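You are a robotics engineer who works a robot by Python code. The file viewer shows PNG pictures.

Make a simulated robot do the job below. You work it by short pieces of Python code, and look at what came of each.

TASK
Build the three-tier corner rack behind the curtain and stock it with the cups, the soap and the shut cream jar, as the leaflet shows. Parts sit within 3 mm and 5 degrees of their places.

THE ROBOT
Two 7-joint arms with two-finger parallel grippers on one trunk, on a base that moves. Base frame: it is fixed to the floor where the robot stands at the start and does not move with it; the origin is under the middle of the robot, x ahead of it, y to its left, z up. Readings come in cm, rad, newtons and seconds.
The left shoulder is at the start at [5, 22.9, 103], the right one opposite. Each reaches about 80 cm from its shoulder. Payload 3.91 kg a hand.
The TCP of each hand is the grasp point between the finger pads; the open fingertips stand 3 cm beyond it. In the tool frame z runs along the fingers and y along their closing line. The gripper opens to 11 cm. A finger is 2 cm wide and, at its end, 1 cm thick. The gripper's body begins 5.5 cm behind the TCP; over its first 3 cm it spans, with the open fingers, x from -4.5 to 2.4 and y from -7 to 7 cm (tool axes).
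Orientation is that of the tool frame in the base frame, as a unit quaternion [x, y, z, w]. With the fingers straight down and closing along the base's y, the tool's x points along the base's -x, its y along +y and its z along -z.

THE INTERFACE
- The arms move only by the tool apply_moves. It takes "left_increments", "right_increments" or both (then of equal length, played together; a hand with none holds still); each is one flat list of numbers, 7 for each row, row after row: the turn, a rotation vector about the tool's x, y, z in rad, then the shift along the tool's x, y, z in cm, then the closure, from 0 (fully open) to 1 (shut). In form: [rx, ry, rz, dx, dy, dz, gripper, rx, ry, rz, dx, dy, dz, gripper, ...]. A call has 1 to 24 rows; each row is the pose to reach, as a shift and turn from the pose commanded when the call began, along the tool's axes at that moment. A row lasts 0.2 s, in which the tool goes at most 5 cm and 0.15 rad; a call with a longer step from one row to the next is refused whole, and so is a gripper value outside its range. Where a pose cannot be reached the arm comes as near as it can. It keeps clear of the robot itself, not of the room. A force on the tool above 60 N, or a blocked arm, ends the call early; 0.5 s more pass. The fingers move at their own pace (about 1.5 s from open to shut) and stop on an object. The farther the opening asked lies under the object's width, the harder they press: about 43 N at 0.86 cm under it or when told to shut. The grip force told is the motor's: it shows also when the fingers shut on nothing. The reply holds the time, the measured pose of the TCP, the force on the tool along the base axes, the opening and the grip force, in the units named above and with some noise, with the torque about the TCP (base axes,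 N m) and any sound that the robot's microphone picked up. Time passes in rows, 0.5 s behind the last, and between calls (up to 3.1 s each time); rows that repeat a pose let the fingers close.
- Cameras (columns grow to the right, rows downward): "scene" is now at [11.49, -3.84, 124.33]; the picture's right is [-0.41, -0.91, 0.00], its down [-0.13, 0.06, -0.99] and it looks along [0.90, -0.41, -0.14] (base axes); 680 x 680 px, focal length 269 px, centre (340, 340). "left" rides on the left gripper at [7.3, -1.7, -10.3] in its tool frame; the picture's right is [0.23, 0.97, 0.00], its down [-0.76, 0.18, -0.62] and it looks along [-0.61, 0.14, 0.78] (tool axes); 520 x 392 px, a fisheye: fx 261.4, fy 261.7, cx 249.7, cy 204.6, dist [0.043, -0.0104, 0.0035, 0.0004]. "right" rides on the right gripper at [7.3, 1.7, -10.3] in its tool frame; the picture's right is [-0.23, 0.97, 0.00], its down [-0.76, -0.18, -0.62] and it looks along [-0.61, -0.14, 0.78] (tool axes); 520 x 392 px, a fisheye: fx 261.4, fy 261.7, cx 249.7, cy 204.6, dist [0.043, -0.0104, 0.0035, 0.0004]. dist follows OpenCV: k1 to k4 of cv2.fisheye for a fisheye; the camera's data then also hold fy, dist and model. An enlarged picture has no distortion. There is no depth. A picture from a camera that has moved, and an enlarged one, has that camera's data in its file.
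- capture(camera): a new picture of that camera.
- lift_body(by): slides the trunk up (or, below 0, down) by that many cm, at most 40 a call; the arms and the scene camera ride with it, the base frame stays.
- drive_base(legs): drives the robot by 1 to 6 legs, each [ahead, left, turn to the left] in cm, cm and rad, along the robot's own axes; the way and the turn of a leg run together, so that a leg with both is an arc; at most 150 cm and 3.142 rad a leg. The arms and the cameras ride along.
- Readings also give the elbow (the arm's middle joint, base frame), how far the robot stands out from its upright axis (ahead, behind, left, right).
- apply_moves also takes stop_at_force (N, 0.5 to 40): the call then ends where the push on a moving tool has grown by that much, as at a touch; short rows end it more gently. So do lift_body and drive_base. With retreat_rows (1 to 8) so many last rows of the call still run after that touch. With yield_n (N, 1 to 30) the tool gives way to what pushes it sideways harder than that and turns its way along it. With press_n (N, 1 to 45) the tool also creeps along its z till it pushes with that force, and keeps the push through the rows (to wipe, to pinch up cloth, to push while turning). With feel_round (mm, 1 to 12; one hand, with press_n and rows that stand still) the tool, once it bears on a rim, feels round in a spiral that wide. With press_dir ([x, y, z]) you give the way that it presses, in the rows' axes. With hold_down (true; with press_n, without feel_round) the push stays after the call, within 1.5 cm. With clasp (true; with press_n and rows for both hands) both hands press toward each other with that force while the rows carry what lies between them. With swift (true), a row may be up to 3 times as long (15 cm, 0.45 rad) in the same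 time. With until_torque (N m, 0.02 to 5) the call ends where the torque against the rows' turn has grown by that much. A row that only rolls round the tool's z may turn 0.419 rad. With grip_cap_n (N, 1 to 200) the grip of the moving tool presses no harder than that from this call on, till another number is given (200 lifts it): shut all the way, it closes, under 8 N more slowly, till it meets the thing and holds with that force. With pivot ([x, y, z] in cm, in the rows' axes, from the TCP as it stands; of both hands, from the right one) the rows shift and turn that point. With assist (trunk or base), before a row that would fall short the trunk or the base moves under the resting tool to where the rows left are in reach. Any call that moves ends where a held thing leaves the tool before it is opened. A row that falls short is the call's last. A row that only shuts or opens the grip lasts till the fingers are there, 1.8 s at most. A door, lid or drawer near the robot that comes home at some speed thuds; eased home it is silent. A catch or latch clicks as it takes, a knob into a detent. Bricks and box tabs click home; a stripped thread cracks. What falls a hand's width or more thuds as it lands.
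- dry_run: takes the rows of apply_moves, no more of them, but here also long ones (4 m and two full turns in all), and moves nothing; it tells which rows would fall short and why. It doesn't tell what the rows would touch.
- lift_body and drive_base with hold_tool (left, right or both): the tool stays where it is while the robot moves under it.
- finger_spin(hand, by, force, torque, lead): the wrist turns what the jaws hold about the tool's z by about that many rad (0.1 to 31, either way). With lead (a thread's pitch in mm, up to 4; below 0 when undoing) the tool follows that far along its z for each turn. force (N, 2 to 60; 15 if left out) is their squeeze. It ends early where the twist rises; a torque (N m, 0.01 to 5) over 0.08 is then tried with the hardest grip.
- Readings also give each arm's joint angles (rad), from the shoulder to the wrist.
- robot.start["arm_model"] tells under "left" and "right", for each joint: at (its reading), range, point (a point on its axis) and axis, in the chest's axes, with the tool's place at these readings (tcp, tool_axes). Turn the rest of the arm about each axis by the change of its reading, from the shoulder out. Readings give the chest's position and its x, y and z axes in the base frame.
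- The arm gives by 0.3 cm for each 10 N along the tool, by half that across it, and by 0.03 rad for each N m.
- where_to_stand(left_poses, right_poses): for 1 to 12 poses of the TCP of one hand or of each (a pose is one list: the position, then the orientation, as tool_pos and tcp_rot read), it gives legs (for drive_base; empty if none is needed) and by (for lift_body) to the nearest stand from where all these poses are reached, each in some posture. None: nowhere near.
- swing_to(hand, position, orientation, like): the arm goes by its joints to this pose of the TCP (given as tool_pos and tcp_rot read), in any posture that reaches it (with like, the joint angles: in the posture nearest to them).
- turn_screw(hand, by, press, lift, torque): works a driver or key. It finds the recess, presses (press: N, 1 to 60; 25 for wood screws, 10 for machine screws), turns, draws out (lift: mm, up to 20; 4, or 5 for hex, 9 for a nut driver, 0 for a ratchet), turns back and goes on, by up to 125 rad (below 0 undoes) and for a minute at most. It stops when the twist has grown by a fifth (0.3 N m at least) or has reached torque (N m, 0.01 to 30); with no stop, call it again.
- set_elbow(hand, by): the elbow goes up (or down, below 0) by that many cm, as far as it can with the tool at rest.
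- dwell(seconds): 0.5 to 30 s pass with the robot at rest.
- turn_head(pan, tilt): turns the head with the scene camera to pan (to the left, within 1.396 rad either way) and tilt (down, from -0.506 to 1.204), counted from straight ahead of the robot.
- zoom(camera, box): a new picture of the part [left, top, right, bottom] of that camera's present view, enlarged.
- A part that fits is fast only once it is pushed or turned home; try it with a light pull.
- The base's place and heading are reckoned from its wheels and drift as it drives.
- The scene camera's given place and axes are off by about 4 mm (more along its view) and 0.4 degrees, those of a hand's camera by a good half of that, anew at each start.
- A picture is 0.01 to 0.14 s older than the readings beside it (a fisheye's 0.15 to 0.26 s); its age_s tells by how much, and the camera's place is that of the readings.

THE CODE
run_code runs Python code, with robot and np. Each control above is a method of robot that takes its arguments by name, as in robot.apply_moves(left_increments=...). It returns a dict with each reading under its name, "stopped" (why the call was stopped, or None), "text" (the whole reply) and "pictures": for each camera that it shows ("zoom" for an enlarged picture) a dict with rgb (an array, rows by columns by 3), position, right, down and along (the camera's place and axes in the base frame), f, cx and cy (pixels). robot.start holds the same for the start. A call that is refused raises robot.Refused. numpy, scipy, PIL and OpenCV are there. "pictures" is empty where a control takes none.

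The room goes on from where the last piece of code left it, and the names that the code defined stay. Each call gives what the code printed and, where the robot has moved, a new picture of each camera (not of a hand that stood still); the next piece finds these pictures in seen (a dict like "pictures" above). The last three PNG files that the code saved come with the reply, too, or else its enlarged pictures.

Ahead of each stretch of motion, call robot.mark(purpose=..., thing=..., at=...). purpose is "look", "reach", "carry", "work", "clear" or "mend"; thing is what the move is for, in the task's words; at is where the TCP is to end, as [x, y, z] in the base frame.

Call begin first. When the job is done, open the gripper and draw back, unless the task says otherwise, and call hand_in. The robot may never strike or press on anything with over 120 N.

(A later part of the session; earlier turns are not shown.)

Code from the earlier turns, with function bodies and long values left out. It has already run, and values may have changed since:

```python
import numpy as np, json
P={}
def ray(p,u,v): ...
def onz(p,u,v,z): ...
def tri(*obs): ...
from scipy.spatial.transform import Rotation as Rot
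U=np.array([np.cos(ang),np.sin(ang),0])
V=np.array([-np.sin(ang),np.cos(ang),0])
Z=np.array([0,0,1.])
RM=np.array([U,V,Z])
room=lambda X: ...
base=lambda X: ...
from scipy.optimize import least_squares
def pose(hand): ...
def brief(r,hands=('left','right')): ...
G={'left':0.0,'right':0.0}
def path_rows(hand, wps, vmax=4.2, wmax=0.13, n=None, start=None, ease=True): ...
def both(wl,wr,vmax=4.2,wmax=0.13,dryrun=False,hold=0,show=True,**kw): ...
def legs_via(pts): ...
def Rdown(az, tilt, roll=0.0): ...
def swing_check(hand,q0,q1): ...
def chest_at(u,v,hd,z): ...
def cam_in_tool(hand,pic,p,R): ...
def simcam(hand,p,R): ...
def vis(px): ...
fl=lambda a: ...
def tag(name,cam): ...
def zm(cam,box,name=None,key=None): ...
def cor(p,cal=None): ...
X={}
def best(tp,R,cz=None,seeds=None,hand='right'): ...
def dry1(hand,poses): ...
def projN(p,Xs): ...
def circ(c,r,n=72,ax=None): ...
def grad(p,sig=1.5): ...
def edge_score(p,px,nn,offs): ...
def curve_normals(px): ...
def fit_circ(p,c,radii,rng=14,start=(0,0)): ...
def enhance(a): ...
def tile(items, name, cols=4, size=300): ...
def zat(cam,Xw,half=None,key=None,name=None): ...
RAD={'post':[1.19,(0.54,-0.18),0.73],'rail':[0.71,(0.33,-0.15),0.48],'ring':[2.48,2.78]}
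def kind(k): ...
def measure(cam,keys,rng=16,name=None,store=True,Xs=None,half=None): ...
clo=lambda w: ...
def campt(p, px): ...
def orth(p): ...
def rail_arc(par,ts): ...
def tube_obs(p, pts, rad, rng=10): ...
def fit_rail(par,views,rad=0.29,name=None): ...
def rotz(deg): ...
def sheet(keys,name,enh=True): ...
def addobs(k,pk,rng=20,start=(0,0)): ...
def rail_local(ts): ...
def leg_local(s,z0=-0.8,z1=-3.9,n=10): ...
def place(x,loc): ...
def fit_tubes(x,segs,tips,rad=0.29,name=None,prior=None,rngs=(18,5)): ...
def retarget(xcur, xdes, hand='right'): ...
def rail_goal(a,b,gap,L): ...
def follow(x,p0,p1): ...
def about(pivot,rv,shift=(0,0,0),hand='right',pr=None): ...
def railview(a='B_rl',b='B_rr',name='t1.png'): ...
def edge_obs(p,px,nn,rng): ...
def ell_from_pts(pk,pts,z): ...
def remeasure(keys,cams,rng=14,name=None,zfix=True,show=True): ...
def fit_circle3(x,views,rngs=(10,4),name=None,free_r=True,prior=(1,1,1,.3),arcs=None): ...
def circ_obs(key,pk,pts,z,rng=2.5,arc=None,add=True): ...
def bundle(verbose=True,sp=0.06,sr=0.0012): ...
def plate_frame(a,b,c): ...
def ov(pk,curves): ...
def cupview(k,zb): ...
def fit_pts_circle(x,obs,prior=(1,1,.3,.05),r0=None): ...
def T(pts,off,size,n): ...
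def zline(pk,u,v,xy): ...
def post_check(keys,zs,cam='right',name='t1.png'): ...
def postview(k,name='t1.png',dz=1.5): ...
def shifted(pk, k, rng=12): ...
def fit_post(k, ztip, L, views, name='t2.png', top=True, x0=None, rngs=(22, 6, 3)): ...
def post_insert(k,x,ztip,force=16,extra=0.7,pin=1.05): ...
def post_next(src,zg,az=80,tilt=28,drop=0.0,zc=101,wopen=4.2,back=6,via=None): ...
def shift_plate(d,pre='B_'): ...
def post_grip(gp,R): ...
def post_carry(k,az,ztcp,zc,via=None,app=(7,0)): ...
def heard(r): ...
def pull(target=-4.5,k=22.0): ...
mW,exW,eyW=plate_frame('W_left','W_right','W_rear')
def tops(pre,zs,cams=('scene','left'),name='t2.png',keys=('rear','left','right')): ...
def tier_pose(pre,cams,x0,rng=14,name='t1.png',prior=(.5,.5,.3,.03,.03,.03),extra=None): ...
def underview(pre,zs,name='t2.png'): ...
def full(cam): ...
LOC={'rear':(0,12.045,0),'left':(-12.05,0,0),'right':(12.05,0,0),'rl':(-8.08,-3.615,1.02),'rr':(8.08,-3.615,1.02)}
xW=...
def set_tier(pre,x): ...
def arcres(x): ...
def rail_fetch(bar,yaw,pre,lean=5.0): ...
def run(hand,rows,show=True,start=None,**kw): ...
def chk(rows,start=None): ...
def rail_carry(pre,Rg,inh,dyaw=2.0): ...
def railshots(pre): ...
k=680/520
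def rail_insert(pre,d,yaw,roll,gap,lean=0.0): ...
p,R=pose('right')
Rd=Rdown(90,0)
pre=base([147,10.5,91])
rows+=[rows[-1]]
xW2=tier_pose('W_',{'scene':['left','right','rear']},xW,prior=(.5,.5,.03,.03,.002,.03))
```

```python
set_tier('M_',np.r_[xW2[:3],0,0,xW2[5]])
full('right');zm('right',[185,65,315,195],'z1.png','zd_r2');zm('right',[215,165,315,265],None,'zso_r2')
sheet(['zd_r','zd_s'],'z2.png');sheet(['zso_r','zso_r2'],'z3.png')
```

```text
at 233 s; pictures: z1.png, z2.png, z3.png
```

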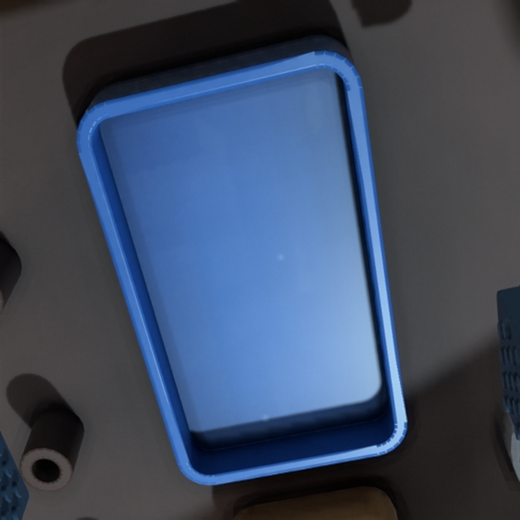

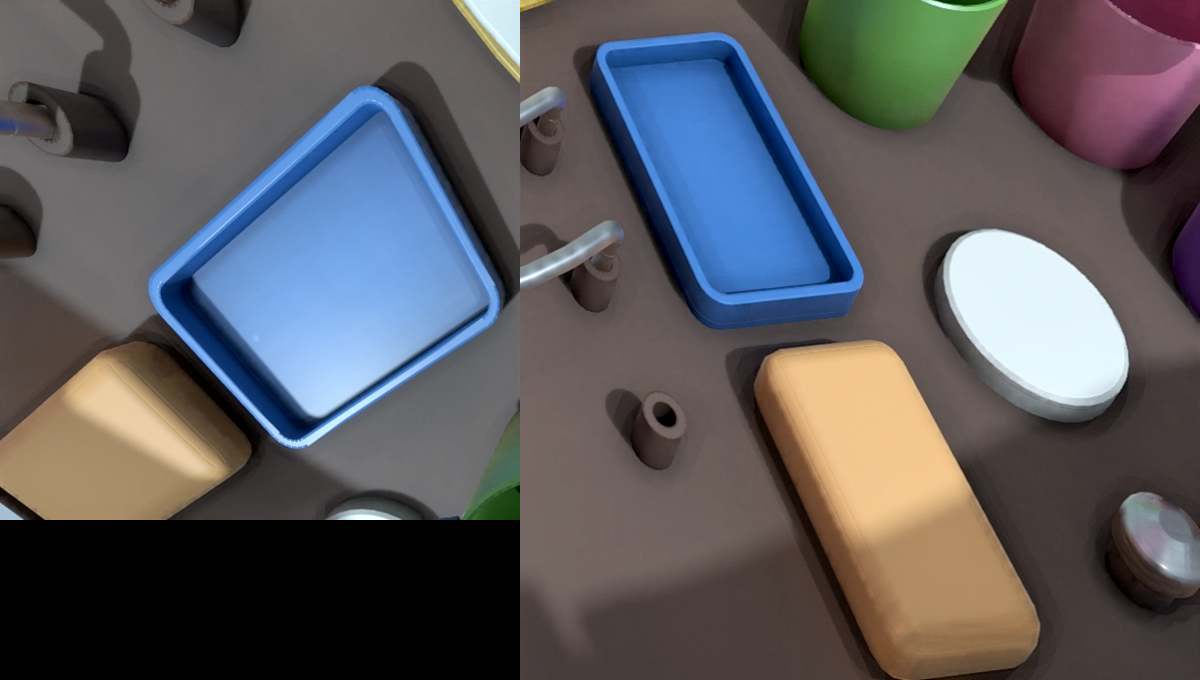

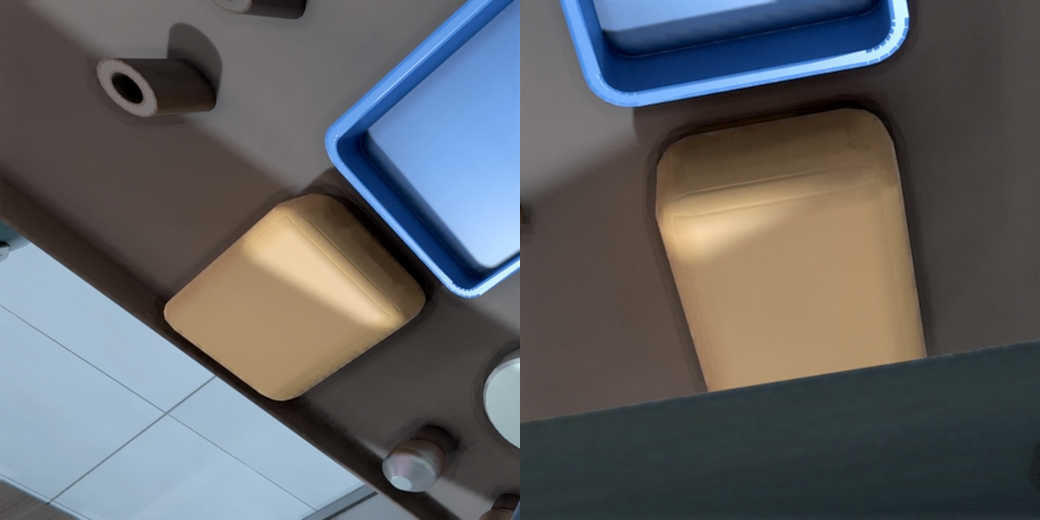

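```python
def fit_rect(x0,obs,prior=(1,1,.5,.2,.5,.5)):
    # x: u,v,z,yaw,half x,half y ; obs: (pic,side,pts) side in L,R,F,B
    x0=np.array(x0,float)
    def res(x):
        r=[];c,s=np.cos(x[3]),np.sin(x[3])
        for pk,side,pts in obs:
            for u,v in pts:
                q=room(onz(cor(P[pk]),u,v,x[2]))[:2]-x[:2];a,b=c*q[0]+s*q[1],-s*q[0]+c*q[1]
                r.append({'L':a+x[4],'R':a-x[4],'F':b+x[5],'B':b-x[5]}[side]/0.04)
        return np.r_[r,(x-x0)/prior]
    s=least_squares(res,x0,loss='soft_l1');x=s.x;print('rect',x[:3],np.degrees(x[3]),'size',2*x[4:],'res',np.round(s.fun[:-6]*0.04,2));return x
od=[('zd_r2','L',[(82,165),(175,457)]),('zd_r2','R',[(365,100),(406,420)]),('zd_r2','B',[(110,102),(310,53)]),('zd_r2','F',[(220,485),(380,456)]),
('zd_r','L',[(165,265),(345,96)]),('zd_r','F',[(158,308),(275,437)]),('zd_r','R',[(315,443),(485,330)]),('zd_r','B',[(392,104),(493,277)]),
('zd_s','R',[(222,46),(338,262)]),('zd_s','B',[(95,42),(195,33)])]
xdish=fit_rect([147,10.5,81.9,-0.02,2.85,4.55],od)
ofn=[('zf_r3','R',[(62,198),(134,384)]),('zf_r3','L',[(433,100),(451,322)]),('zf_r3','F',[(80,181),(170,159),(310,126),(410,96)]),('zf_r3','B',[(155,390),(235,373),(350,349),(440,331)])]
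xf=fit_rect([138.63,24.27,85.3,-0.02,4.93,3.25],ofn,prior=(1,1,.02,.2,.5,.5))
print('fence centre in tier frame',(base(xf[:3])-base([138.62,22.26,85.3]))@exW,(base(xf[:3])-base([138.62,22.26,85.3]))@eyW)
```

```text
rect [147.33   9.59  81.88] -1.1631876407747173 size [5.73 9.08] res [-0.03 -0.01 -0.02 -0.03 -0.1  -0.06 -0.14 -0.12  0.06 -0.    0.15  0.1
  0.07  0.04  0.02  0.18  0.01 -0.03  0.01 -0.  ]
rect [138.63  24.28  85.3 ] -0.9162086610248071 size [9.89 6.46] res [-0.06  0.06  0.01 -0.01 -0.01  0.01  0.06 -0.05  0.02 -0.   -0.02 -0.  ]
fence centre in tier frame -0.03179865251543818 2.015695095118755
at 233 s; pictures: none, as the robot has not moved
```

```python
Rd=Rdown(90+np.degrees(xdish[3]),0);gp=base([xdish[0]-0.03,xdish[1],83.65])
rows=path_rows('right',[(gp,Rd,clo(7.0))],vmax=2.6);rows+=[rows[-1],(gp,Rd,1.0)]
r=run('right',rows,grip_cap_n=25)
gd=pose('right');zm('right',[170,50,330,210],'z1.png','zd_g')
```

```text
t 235.2 stopped: None | base [101.99, -61.73, 1.285] chest z 123.55
  right pos [144.38, -30.15, 83.43] room [147.19   9.53  83.43] q [0.8, 0.6, -0.001, 0.002] F [-0.4, -0.9, -0.6] T [-0.04, -0.04, -0.03] w 5.6 gf 25.4 
     j [0.995, 1.016, -1.48, 1.669, -1.922, 1.211, 0.702] elbow [163.24 -12.65 113.72]
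  >> right joints allow a turn about the tool's z of: [2.269, -3.665]
at 235 s; pictures: scene, right, z1.png
```

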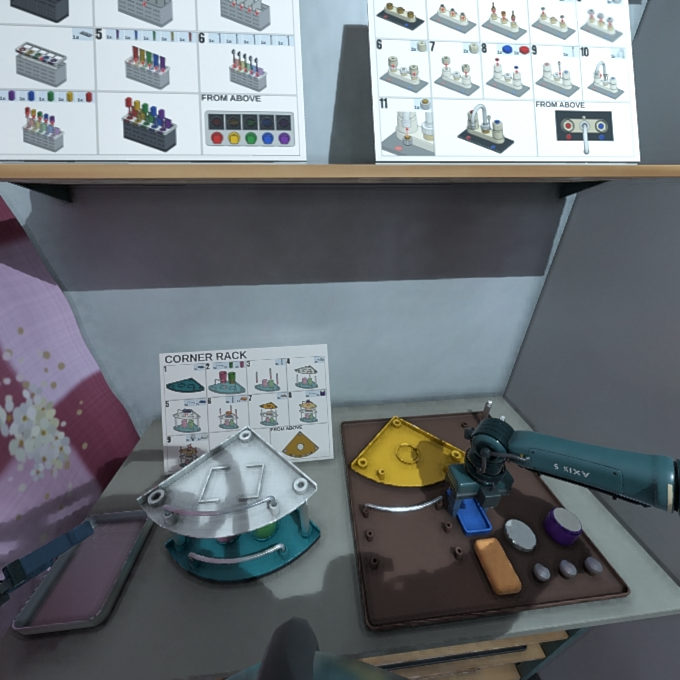

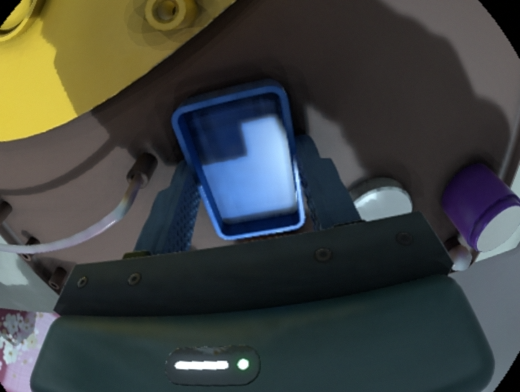

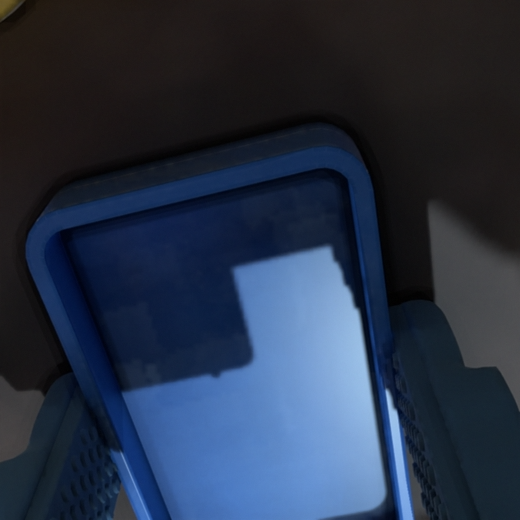

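```python
p,R=pose('right');xM=np.r_[xW2[:3],0,0,xW2[5]]
FC=place(xM,[0,2.02,-0.6])[0];print(room(FC))
Rp2=Rdown(180+np.degrees(xM[5]),0);hov=FC.copy();hov[2]=100.45
robot.mark(purpose="carry", thing="soap dish", at=fl(hov-[0,0,1.4]))
rows=path_rows('right',[(p+[0,0,9],R),(base([132,11,103.5]),Rdown(135,0)),(hov+[0,0,4.8]+8*U,Rp2),(hov+[0,0,2.6]+0.6*U,Rp2),(hov,Rp2)]);rows+=[rows[-1]]*2
if chk(rows): r=run('right',rows)
def rectpts(c,yaw,hx,hy,n=10):
    ex=np.cos(yaw)*U+np.sin(yaw)*V;ey=np.cross(Z,ex);t=np.linspace(-1,1,n)[:,None]
    return np.vstack([c+ex*hx*t+ey*hy,c+ex*hx*t-ey*hy,c+ex*hx+ey*hy*t,c-ex*hx+ey*hy*t])
def dishshots():
    for c in('left','right','scene'):full(c)
    zat('right',FC-4*U,75,'zr1');zat('scene',FC+3*U,30,'zs1');zat('left',FC-3.5*U+Z,36,'zl1')
    sheet(['zr1','zs1','zl1'],'t1.png')
dishshots()
```

```text
[100.51  11.33  96.45]
21 every row is in reach
t 239.7 stopped: None | base [101.99, -61.73, 1.285] chest z 123.76
  right pos [100.04, -15.69, 100.79] room [100.59  11.62 100.79] q [0.153, 0.988, 0.002, -0.002] F [-0.2, 0.6, 0.0] T [0.02, -0.01, -0.03] w 5.57 gf 24.7 
     j [1.429, -0.236, -1.515, 1.094, -1.737, 1.581, -0.227] elbow [129.24   1.94 119.61]
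  >> right joints allow a turn about the tool's z of: [3.316, -2.618]
at 240 s; pictures: scene, right, t1.png
```

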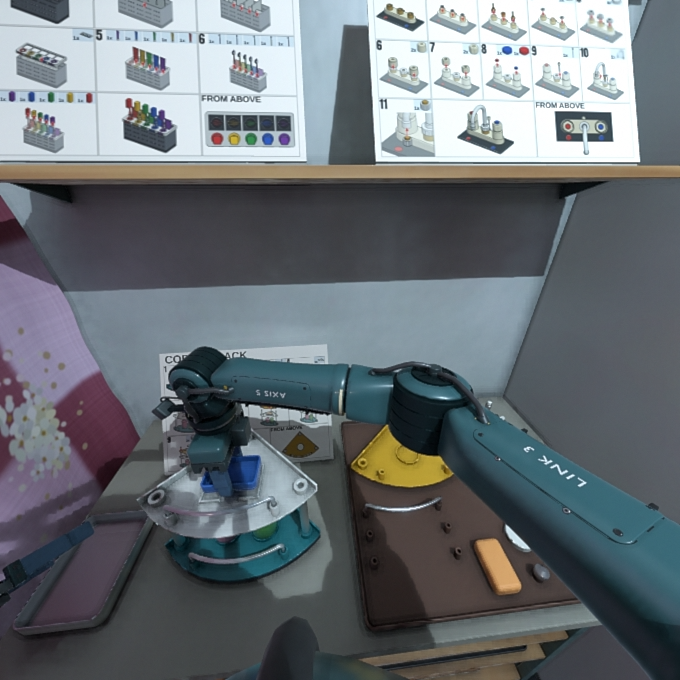

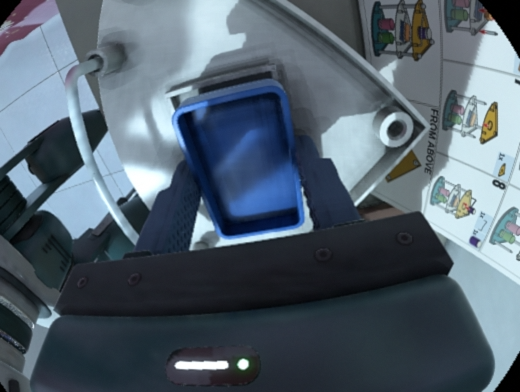

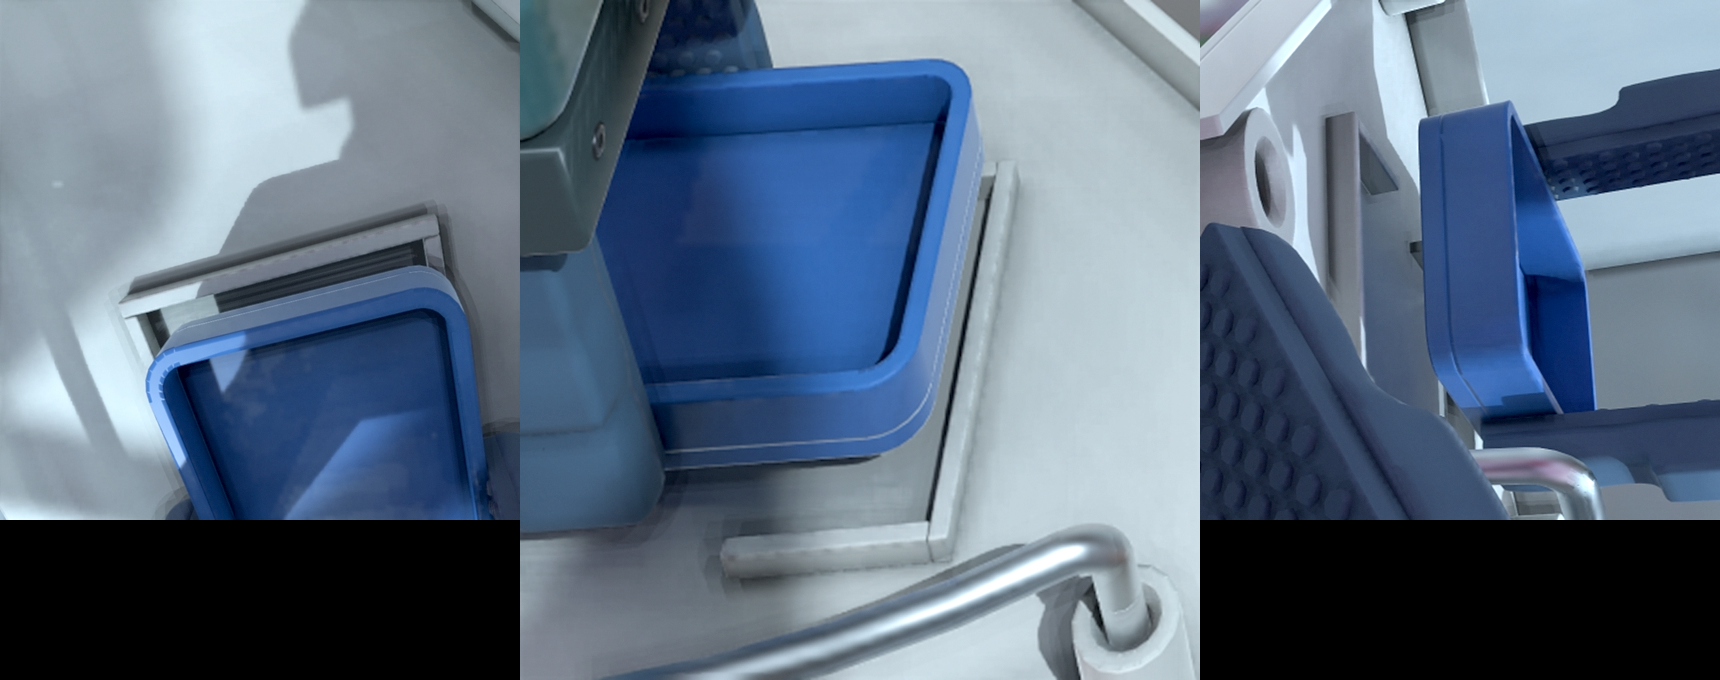

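```python
sft=lambda pts:[(u-520,v) for u,v in pts]
fo_r=[('zr1','L',[(141,312),(280,275),(424,237)]),('zr1','F',[(141,315),(152,345)]),('zr1','B',[(424,239),(428,260)])]
fo_s=[('zs1','R',sft([(997,168),(965,340),(931,518)])),('zs1','F',sft([(740,537),(920,522)]))]
do_r=[('zr1','L',[(190,342),(300,315),(405,289)]),('zr1','F',[(147,392),(194,517)]),('zr1','B',[(466,322),(482,460)])]
do_s=[('zs1','R',sft([(970,98),(919,343)])),('zs1','F',sft([(660,403),(862,390)])),('zs1','B',sft([(700,74),(935,59)]))]
fcr=room(FC);y0=xM[5]
for fo,do in((fo_r,do_r),(fo_s,do_s)):
    a=fit_rect([fcr[0],fcr[1],96.45,y0,4.645,2.93],fo,prior=(1,1,.01,.2,.01,.03));b=fit_rect([100.6,11.6,99.28,y0,4.54,2.865],do,prior=(1,1,.03,.2,.01,.03));print('dish-fence',b[:2]-a[:2],np.degrees(b[3]-a[3]))
```

```text
rect [100.63  11.34  96.45] -1.6660820818577224 size [9.29 5.81] res [ 0.   -0.    0.    0.02 -0.   -0.02 -0.  ]
rect [100.68  11.68  99.27] -2.7339038310087522 size [9.08 5.64] res [ 0.02  0.   -0.02  0.08 -0.01 -0.01 -0.01]
dish-fence [0.04 0.34] -1.0678217491510296
rect [100.53  11.27  96.45] -1.6291735411946369 size [9.29 5.86] res [-0.  0. -0.  0. -0.]
rect [100.73  11.52  99.28] -2.1959884457166496 size [9.08 5.7 ] res [-0.01  0.01  0.02 -0.01 -0.   -0.01]
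dish-fence [0.2  0.24] -0.5668149045220129
at 240 s; pictures: none, as the robot has not moved
```

```python
p,R=pose('right');p1,R1=about(p,np.radians(0.8)*Z,base([-0.12,-0.34,-0.85]))
r=run('right',[((p+p1)/2,R1,1.0),(p1,R1,1.0),(p1,R1,1.0),(p1,R1,1.0)])
dishshots()
```

```text
t 240.6 stopped: None | base [101.99, -61.73, 1.285] chest z 123.76
  right pos [99.87, -15.95, 99.85] room [100.5   11.32  99.85] q [0.145, 0.989, 0.002, -0.003] F [1.0, 0.1, -1.3] T [-0.01, 0.06, -0.01] w 5.57 gf 24.7 
     j [1.415, -0.237, -1.527, 1.098, -1.745, 1.567, -0.237] elbow [128.99   2.02 119.21]
  >> right joints allow a turn about the tool's z of: [3.316, -2.618]
at 241 s; pictures: scene, right, t1.png
```

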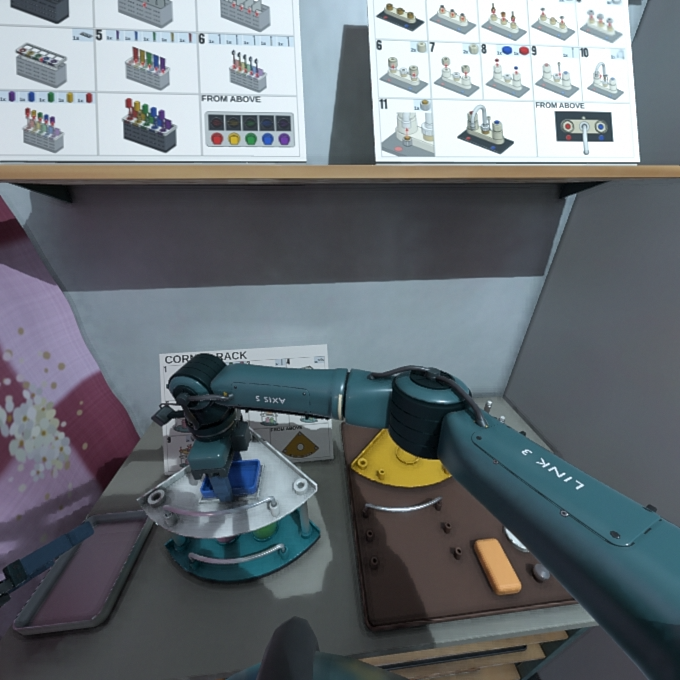

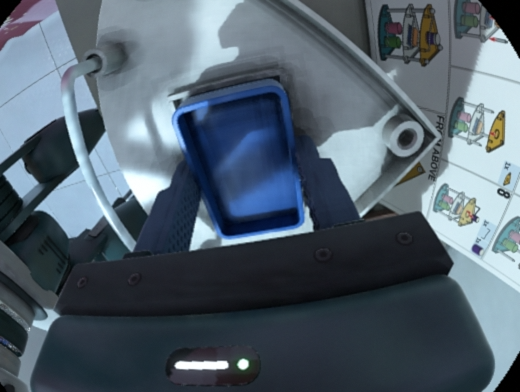

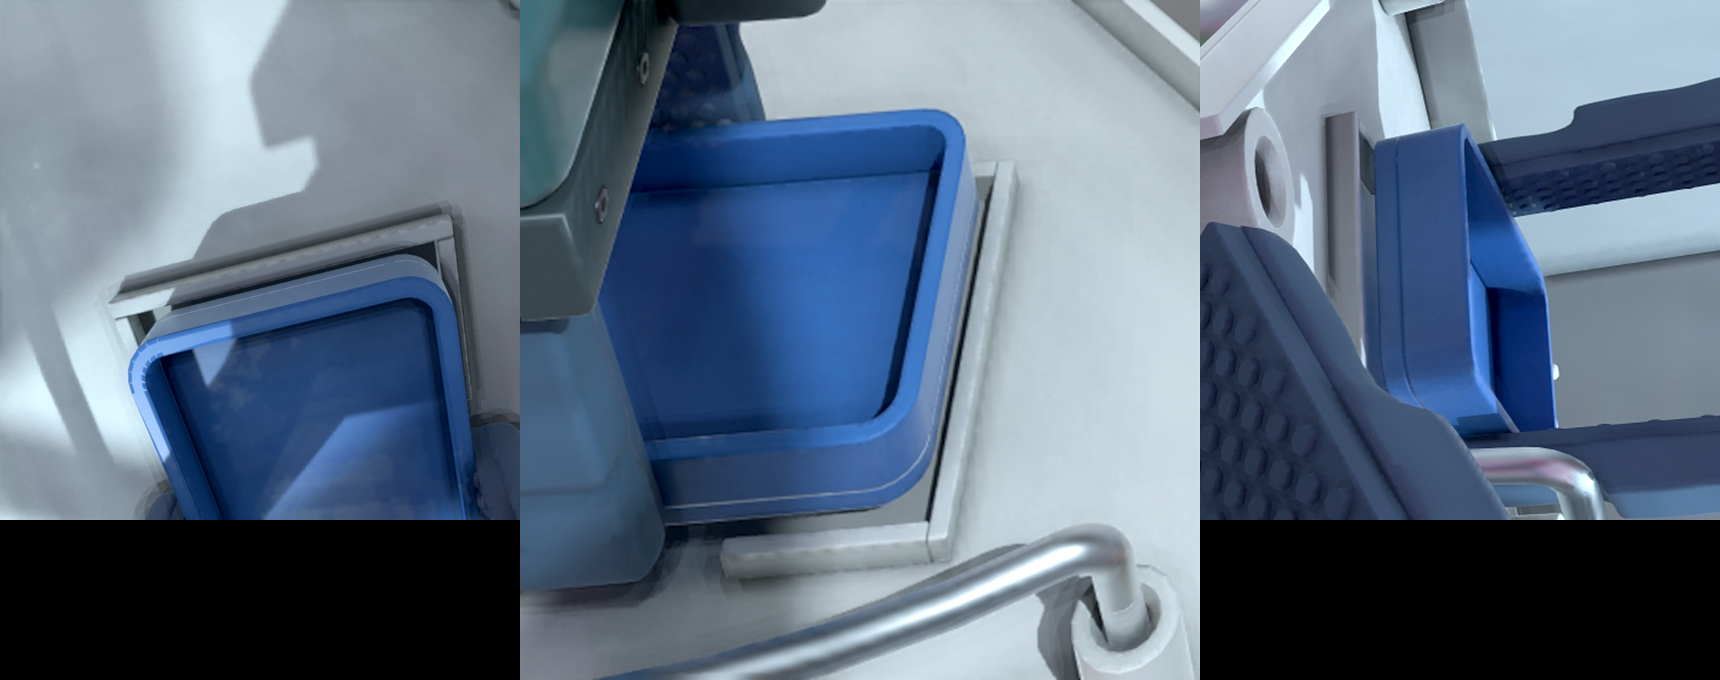

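```python
p,R=pose('right');p1=p-0.04*U-0.04*V
r=run('right',[(p1-[0,0,d],R,1.0) for d in (0.1,0.25,0.4,0.6,0.8,1.0,1.2,1.35)],stop_at_force=5)
dishshots()
```

```text
t 242.7 stopped: stopped in row 8 (right hand): the force on the tool changed by as much as was asked; the commanded pose now lies on the row's line, as far along as the tool got | base [101.99, -61.73, 1.285] chest z 123.75
  right pos [99.8, -15.95, 99.21] room [100.43  11.3   99.21] q [0.145, 0.989, 0.001, 0.002] F [0.0, -0.5, 1.0] T [-0.04, -0.06, 0.0] w 5.57 gf 24.9 
     j [1.405, -0.243, -1.539, 1.089, -1.751, 1.56, -0.237] elbow [128.97   2.01 118.83]
  >> right joints allow a turn about the tool's z of: [3.316, -2.618]
  >> stopped in row 8 (right hand): the force on the tool changed by as much as was asked; the commanded pose now lies on the row's line, as far along as the tool got
at 243 s; pictures: scene, right, t1.png
```

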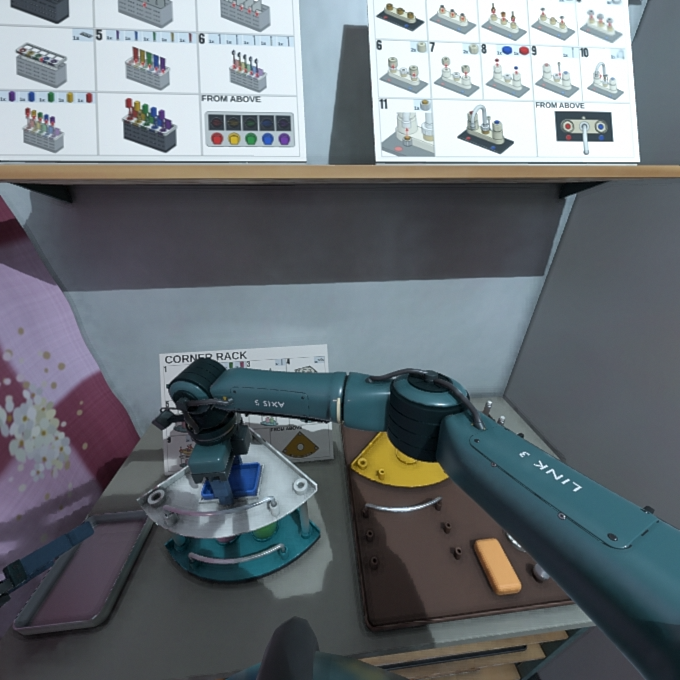

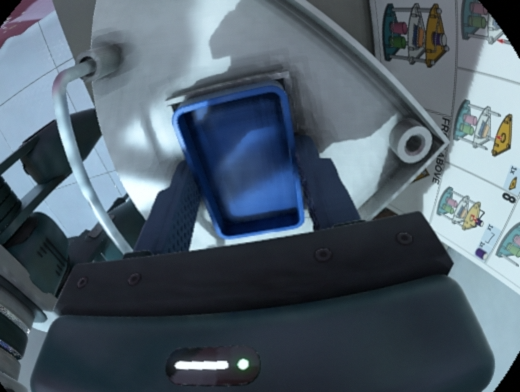

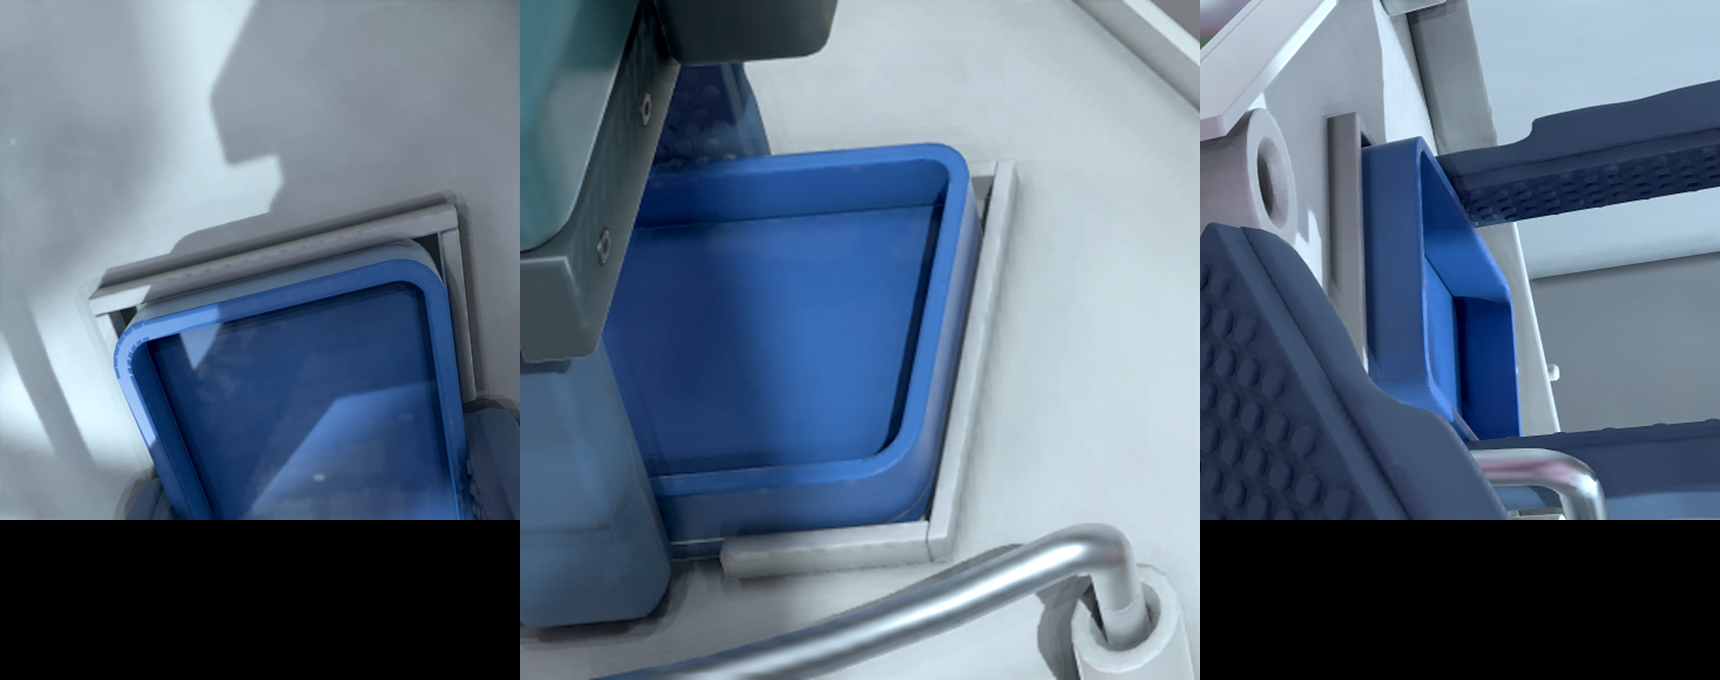

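```python
p,R=pose('right')
robot.mark(purpose="clear", thing="soap dish", at=fl(p+[0,0,6]))
rows=[(p+[0,0,0.08],R,clo(6.8))];G['right']=clo(6.8)
rows+=path_rows('right',[(p+[0,0,5.5],R,clo(6.8))],vmax=3,ease=False,start=rows[-1][:2])
Rd=Rdown(88.8,0);pre=base([147.2,0.6,90])
rows+=path_rows('right',[(base([122,7,105.5]),Rdown(145,0),clo(6.8)),(pre+[0,0,4.5]-3*U,Rd,clo(6.8)),(pre,Rd,clo(6.8))],start=rows[-1][:2]);rows+=[rows[-1]]*2
if chk(rows):
    robot.mark(purpose="reach", thing="soap", at=fl(base([147.2,0.6,84.5])));r=run('right',rows)
full('right');zm('right',[185,60,315,190],'z1.png','zso_r3');full('scene');zat('scene',base([147.2,0.6,81.5]),40,'zso_s','z2.png')
```

```text
21 every row is in reach
t 247.2 stopped: None | base [101.99, -61.73, 1.285] chest z 123.76
  right pos [142.03, -38.73, 89.63] room [147.21   0.63  89.63] q [0.802, 0.597, -0.003, -0.003] F [-0.4, -0.3, 0.3] T [0.0, 0.02, -0.03] w 6.79 gf 0.1 
     j [1.018, 1.306, -1.491, 2.112, -1.934, 1.257, 0.862] elbow [167.27 -19.67 118.39]
  >> right joints allow a turn about the tool's z of: [2.094, -3.84]
at 247 s; pictures: scene, right, z1.png, z2.png
```

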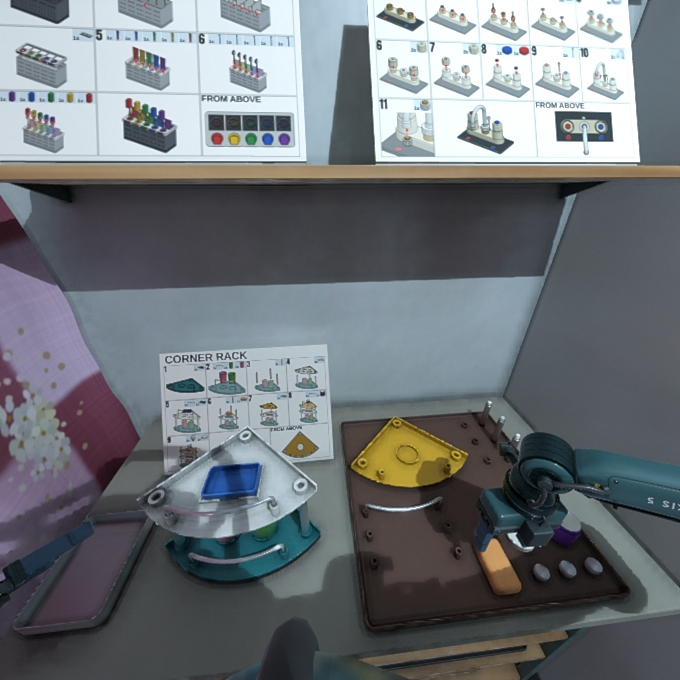

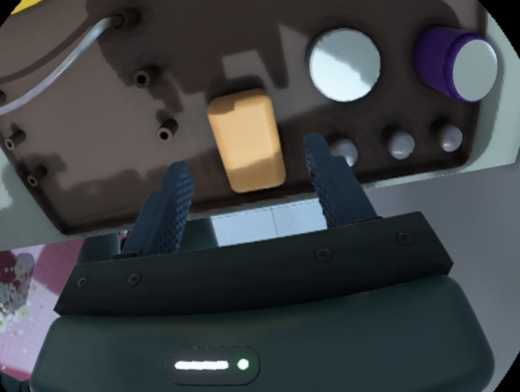

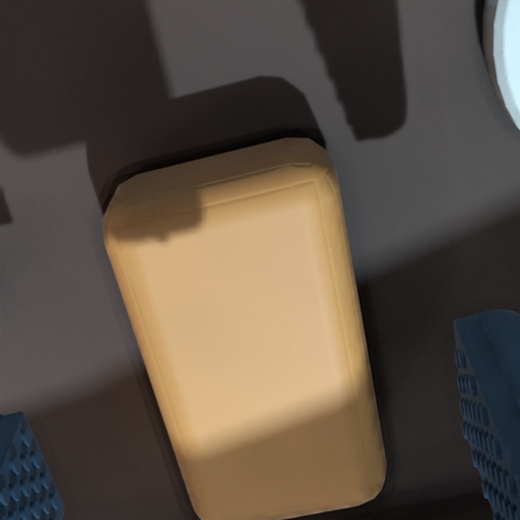

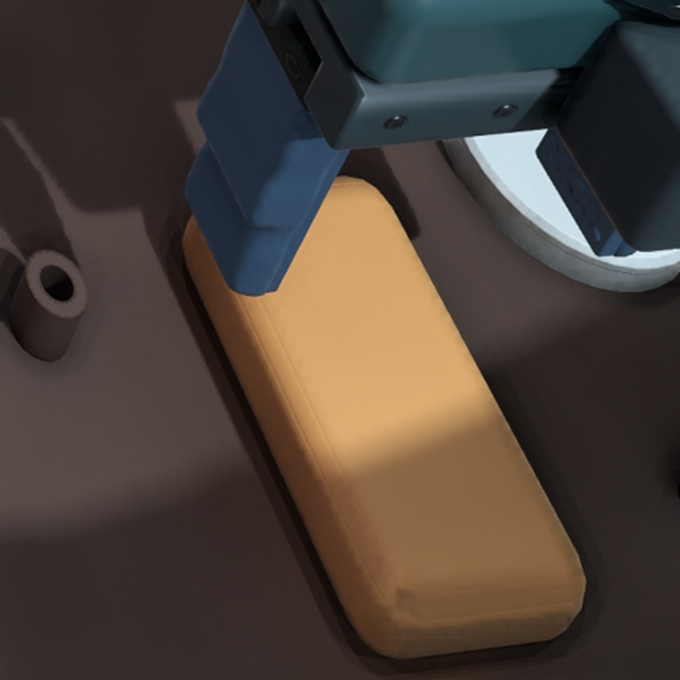

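```python
import inspect
sheet(['zso_r3','zso_s'],'a.png')
```

```text
at 247 s; pictures: a.png
```

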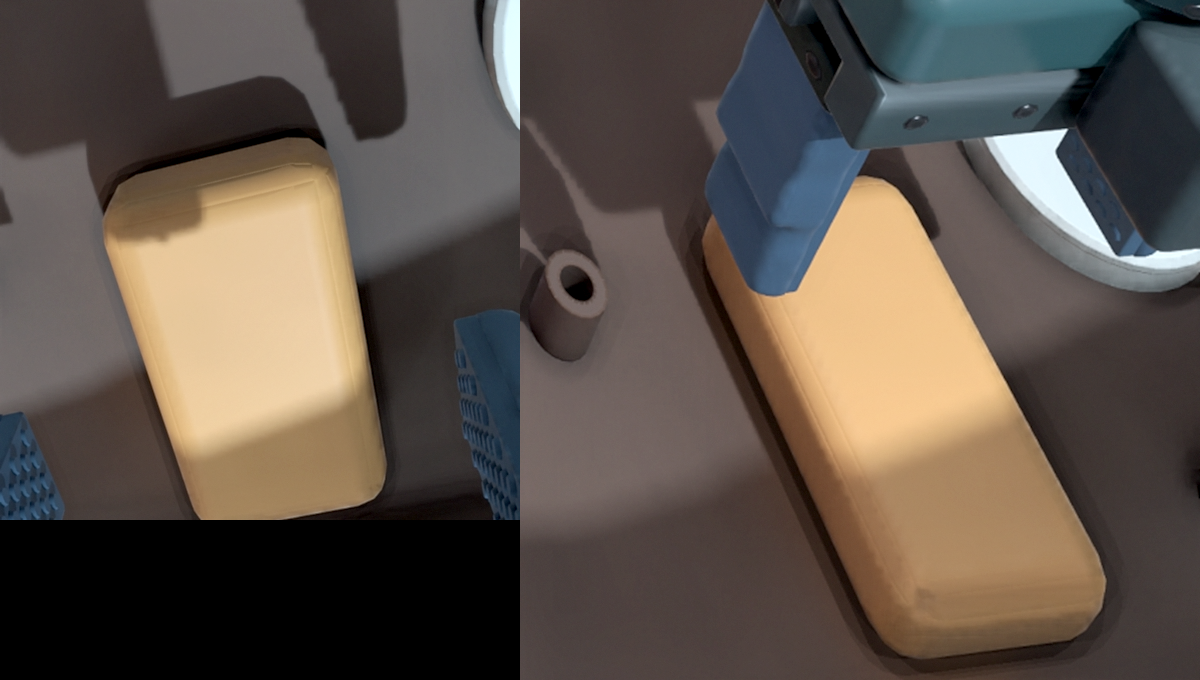

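```python
print(LOC,RAD)
print({k:room(v).round(2) for k,v in X.items()})
```

```text
{'rear': (0, 12.045, 0), 'left': (-12.05, 0, 0), 'right': (12.05, 0, 0), 'rl': (-8.08, -3.615, 1.02), 'rr': (8.08, -3.615, 1.02)} {'post': [1.19, (0.54, -0.18), 0.73], 'rail': [0.71, (0.33, -0.15), 0.48], 'ring': [2.56, 2.82], 'top': [0.85, (0.5, 0.8)]}
{'B_rear': array([100.77,  21.19,  82.67]), 'B_left': array([88.42,  9.46, 82.68]), 'B_right': array([112.5 ,   8.84,  82.65]), 'B_rl': array([92.28,  5.75, 83.68]), 'B_rr': array([108.45,   5.33,  83.67]), 'B_cl': array([96.89, 11.09, 82.07]), 'B_cr': array([104.12,  10.91,  82.07]), 'B_apex': array([101.02,  23.58,  82.91]), 'W_rear': array([138.95,  34.3 ,  85.85]), 'W_left': array([126.65,  22.51,  85.86]), 'W_right': array([150.76,  22.  ,  85.85]), 'W_rl': array([130.53,  18.81,  86.87]), 'W_rr': array([146.69,  18.46,  86.88]), 'W_apex': array([139.11,  36.59,  86.27]), 'W_fTL': array([133.91,  27.53,  85.44]), 'W_fTR': array([143.77,  27.47,  85.23]), 'W_fBL': array([133.82,  21.23,  85.21]), 'W_fBR': array([143.61,  21.03,  85.2 ]), 'L3': array([159.32,  32.9 ,  93.99]), 'L2': array([159.2 ,  26.93,  94.  ]), 'L1': array([159.02,  20.94,  94.  ]), 'S3': array([164.78,  32.71,  89.56]), 'S2': array([164.61,  26.75,  89.56]), 'S1': array([164.43,  20.72,  89.57]), 'R3L': array([125.37,  11.48,  84.59]), 'R3R': array([141.52,  11.28,  84.06]), 'R2L': array([125.24,   7.02,  84.5 ]), 'R2R': array([141.36,   6.75,  84.29]), 'R1L': array([125.1 ,   2.48,  84.44]), 'R1R': array([141.15,   2.16,  84.42]), 'H3L': array([125.27,  11.64,  82.22]), 'H3R': array([141.56,  11.39,  81.96]), 'H2L': array([125.15,   7.09,  82.26]), 'H2R': array([141.39,   6.84,  82.11]), 'H1R': array([141.23,   2.22,  82.19]), 'R1M': array([132.92,   0.73,  83.73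]), 'pink': array([162.82,  10.76,  88.21]), 'green': array([155.5 ,  13.03,  88.21]), 'lid': array([155.3 ,   3.94,  81.26]), 'jar': array([163.89,   3.78,  84.93]), 'M_rear': array([100.79,  21.35,  97.05]), 'M_left': array([88.41,  9.64, 97.05]), 'M_right': array([112.5 ,   8.98,  97.05]), 'M_rl': array([92.28,  5.92, 98.07]), 'M_rr': array([108.43,   5.47,  98.07]), 'Y_rear': array([138.93,  34.21,  82.86]), 'Y_left': array([126.61,  22.45,  82.87]), 'Y_right': array([150.7 ,  21.89,  82.86]), 'Y_rl': array([130.5 ,  18.74,  83.89]), 'Y_rr': array([146.65,  18.37,  83.89])}
at 247 s; pictures: none, as the robot has not moved
```

```python
import cv2
def orange_mask(rgb):
    r,g,b=[rgb[...,i].astype(float) for i in range(3)]
    m=((r-b)/(r+1)>0.36)&(r>70)
    m=cv2.morphologyEx(m.astype(np.uint8),cv2.MORPH_OPEN,np.ones((3,3),np.uint8))
    n,lab,st,_=cv2.connectedComponentsWithStats(m);k=1+np.argmax(st[1:,4]);return (lab==k).astype(np.uint8)
def hull_pts(pk,step=6):
    m=orange_mask(P[pk]['rgb']);c=max(cv2.findContours(m,cv2.RETR_EXTERNAL,cv2.CHAIN_APPROX_NONE)[0],key=len)[:,0]
    h=cv2.convexHull(c);H,W=m.shape
    return np.array([q for q in c[::step] if abs(cv2.pointPolygonTest(h,(float(q[0]),float(q[1])),True))<1.6 and 3<q[0]<W-4 and 3<q[1]<H-4],float)
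def raybox(o,d,c,Rb,hs):
    oo=Rb.T@(o-c);dd=d@Rb;t0=-(dd@oo);ts=t0[:,None]+np.linspace(-6,6,241)[None]
    q=np.abs(oo+ts[...,None]*dd[:,None])-hs;sd=np.linalg.norm(np.maximum(q,0),axis=-1)+np.minimum(q.max(-1),0);return sd.min(1)
def fit_soap(x0,keys,prior,bottom=None):
    x0=np.array(x0,float);ob=[]
    for k in keys:
        pts=hull_pts(k);pc=cor(P[k]);ob.append((pc['position'],np.array([ray(pc,*q)[1] for q in pts]),pts,k))
    def res(x):
        Rb=RM.T@Rot.from_rotvec([0,0,x[3]]).as_matrix();r=[]
        for o,d,_,k in ob: r+=list((raybox(o,d,base(x[:3]),Rb,x[4:7]/2-x[7])-x[7])/(0.04 if P[k]['cam']=='right' else 0.08))
        if bottom is not None: r+=[(x[2]-x[6]/2-bottom)/0.02]
        return np.r_[r,(x-x0)/prior]
    s=least_squares(res,x0,loss='soft_l1',diff_step=1e-4,x_scale=1);x=s.x
    print('soap',x[:3].round(2),'yaw',np.degrees(x[3]).round(2),'size',x[4:].round(2),'rms',np.sqrt(np.mean(s.fun**2)).round(2));return x,ob
for k in('zso_r3','zso_s','zso_r','zso_r2'):print(k,P[k]['cam'],room(P[k]['position']),len(hull_pts(k)))
x0=[147.1,0.5,81.4,-0.021,4.6,7.8,2.3,0.5]
xs,ob=fit_soap(x0,['zso_r3','zso_s'],np.array([1,1,1,.2,1,1,1,.3]),80.25)
xs2,ob=fit_soap(x0,['zso_r3','zso_s','zso_r','zso_r2'],np.array([1,1,1,.2,1,1,1,.3]),80.25)
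xs3,_=fit_soap(x0,['zso_r3'],np.array([1,1,1,.2,1,1,1,.3]),80.25)
tile([(P[k],np.array(P[k]['rgb'].shape[:2])/2,P[k]['rgb'].shape[0]/2,[pts],k) for _,_,pts,k in ob],'a.png',cols=4,size=400)
brief(robot.capture(camera='scene'))
```

```text
zso_r3 right [149.2    7.91  99.98] 136
zso_s scene [115.97 -20.25 141.59] 126
zso_r right [148.93  16.67  98.97] 72
zso_r2 right [148.98  17.74 101.41] 111
soap [147.13  -0.56  81.64] yaw -1.26 size [4.56 7.72 2.61 0.84] rms 0.41
soap [146.99  -0.58  82.06] yaw -1.37 size [5.59 8.67 0.02 0.21] rms 4.22
soap [147.12  -0.62  81.53] yaw -1.25 size [4.59 7.79 2.56 0.83] rms 0.34
t 247.2 stopped: None | base [101.99, -61.73, 1.285] chest z 123.76
  left pos [74.26, -17.99, 95.97] room [76.37  2.51 95.97] q [0.572, 0.62, 0.537, -0.022] F [0.3, 0.4, -0.2] T [0.03, 0.02, -0.01] w 10.98 gf 0.0 
     j [-0.609, 0.407, 0.677, 2.124, -1.648, 0.93, -0.133] elbow [ 78.42 -41.39  99.95]
  right pos [142.03, -38.73, 89.63] room [147.21   0.63  89.63] q [0.802, 0.597, -0.003, -0.003] F [-0.4, -0.3, 0.3] T [0.0, 0.02, -0.03] w 6.79 gf 0.1 
     j [1.018, 1.306, -1.491, 2.112, -1.934, 1.257, 0.862] elbow [167.27 -19.67 118.39]
  >> taken
at 247 s; pictures: a.png
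```

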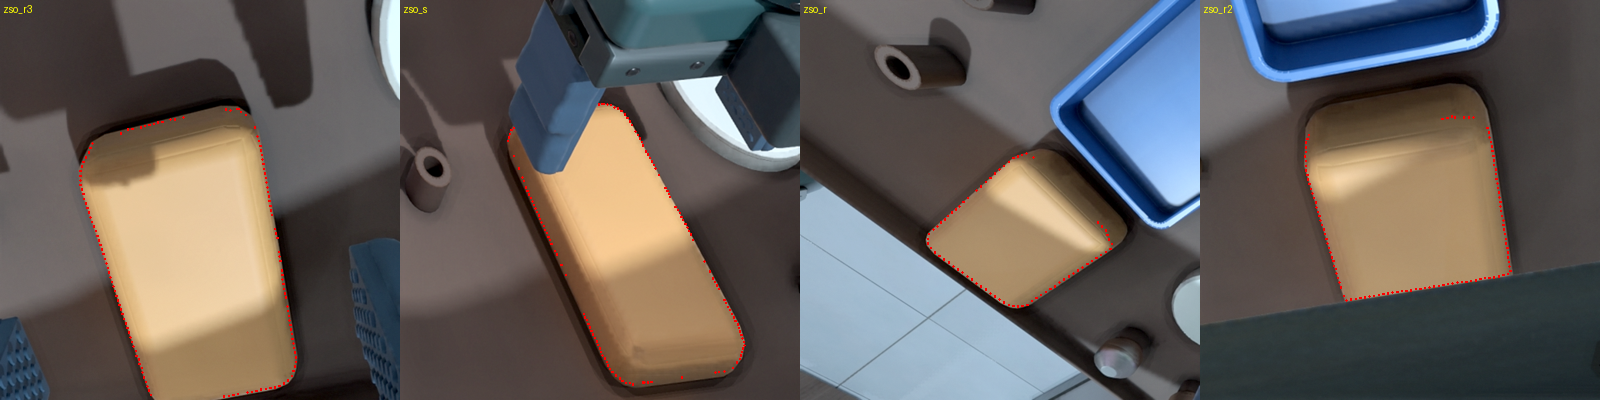

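```python
def orange_mask(rgb):
    f=cv2.GaussianBlur(rgb.astype(np.float32),(0,0),1.2);r,g,b=f[...,0],f[...,1],f[...,2]
    m=((r-b)/(r+1)>TH[0])&(r>TH[1])&((g-b)/(r+1)>TH[2])
    m=cv2.morphologyEx(m.astype(np.uint8),cv2.MORPH_OPEN,np.ones((3,3),np.uint8))
    n,lab,st,_=cv2.connectedComponentsWithStats(m);k=1+np.argmax(st[1:,4]);return (lab==k).astype(np.uint8)
for k,pts in(('zso_r3',[(230,160),(230,150),(230,140),(230,120),(230,300),(120,330),(400,400)]),('zso_s',[(260,450),(250,450),(240,450),(230,450),(420,640),(420,655),(420,662),(420,672)])):
    print(k,[P[k]['rgb'][y,x].tolist() for x,y in pts])
TH=[0.25,45,0.10]
xs,ob=fit_soap(x0,['zso_r3','zso_s'],np.array([1,1,1,.2,1,1,1,.3]),80.25)
xs3,_=fit_soap(x0,['zso_r3'],np.array([1,1,1,.2,1,1,1,.3]),80.25)
xs4,ob=fit_soap(x0,['zso_r3','zso_s','zso_r'],np.array([1,1,1,.2,1,1,1,.3]),80.25)
tile([(P[k],np.array(P[k]['rgb'].shape[:2])/2,P[k]['rgb'].shape[0]/2,[pts],k) for _,_,pts,k in ob],'a.png',cols=3,size=560)
```

```text
zso_r3 [[75, 58, 43], [13, 8, 4], [19, 15, 14], [31, 26, 26], [214, 179, 135], [84, 78, 77], [40, 37, 36]]
zso_s [[26, 16, 12], [38, 26, 21], [69, 54, 49], [72, 59, 54], [80, 59, 41], [63, 49, 36], [31, 21, 16], [37, 26, 20]]
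soap [147.13  -0.58  81.63] yaw -1.14 size [4.62 7.8  2.7  0.85] rms 0.27
soap [147.12  -0.62  81.56] yaw -1.14 size [4.65 7.88 2.61 0.85] rms 0.33
soap [147.13  -0.57  81.59] yaw -1.09 size [4.65 7.77 2.51 0.79] rms 1.56
at 247 s; pictures: a.png
```

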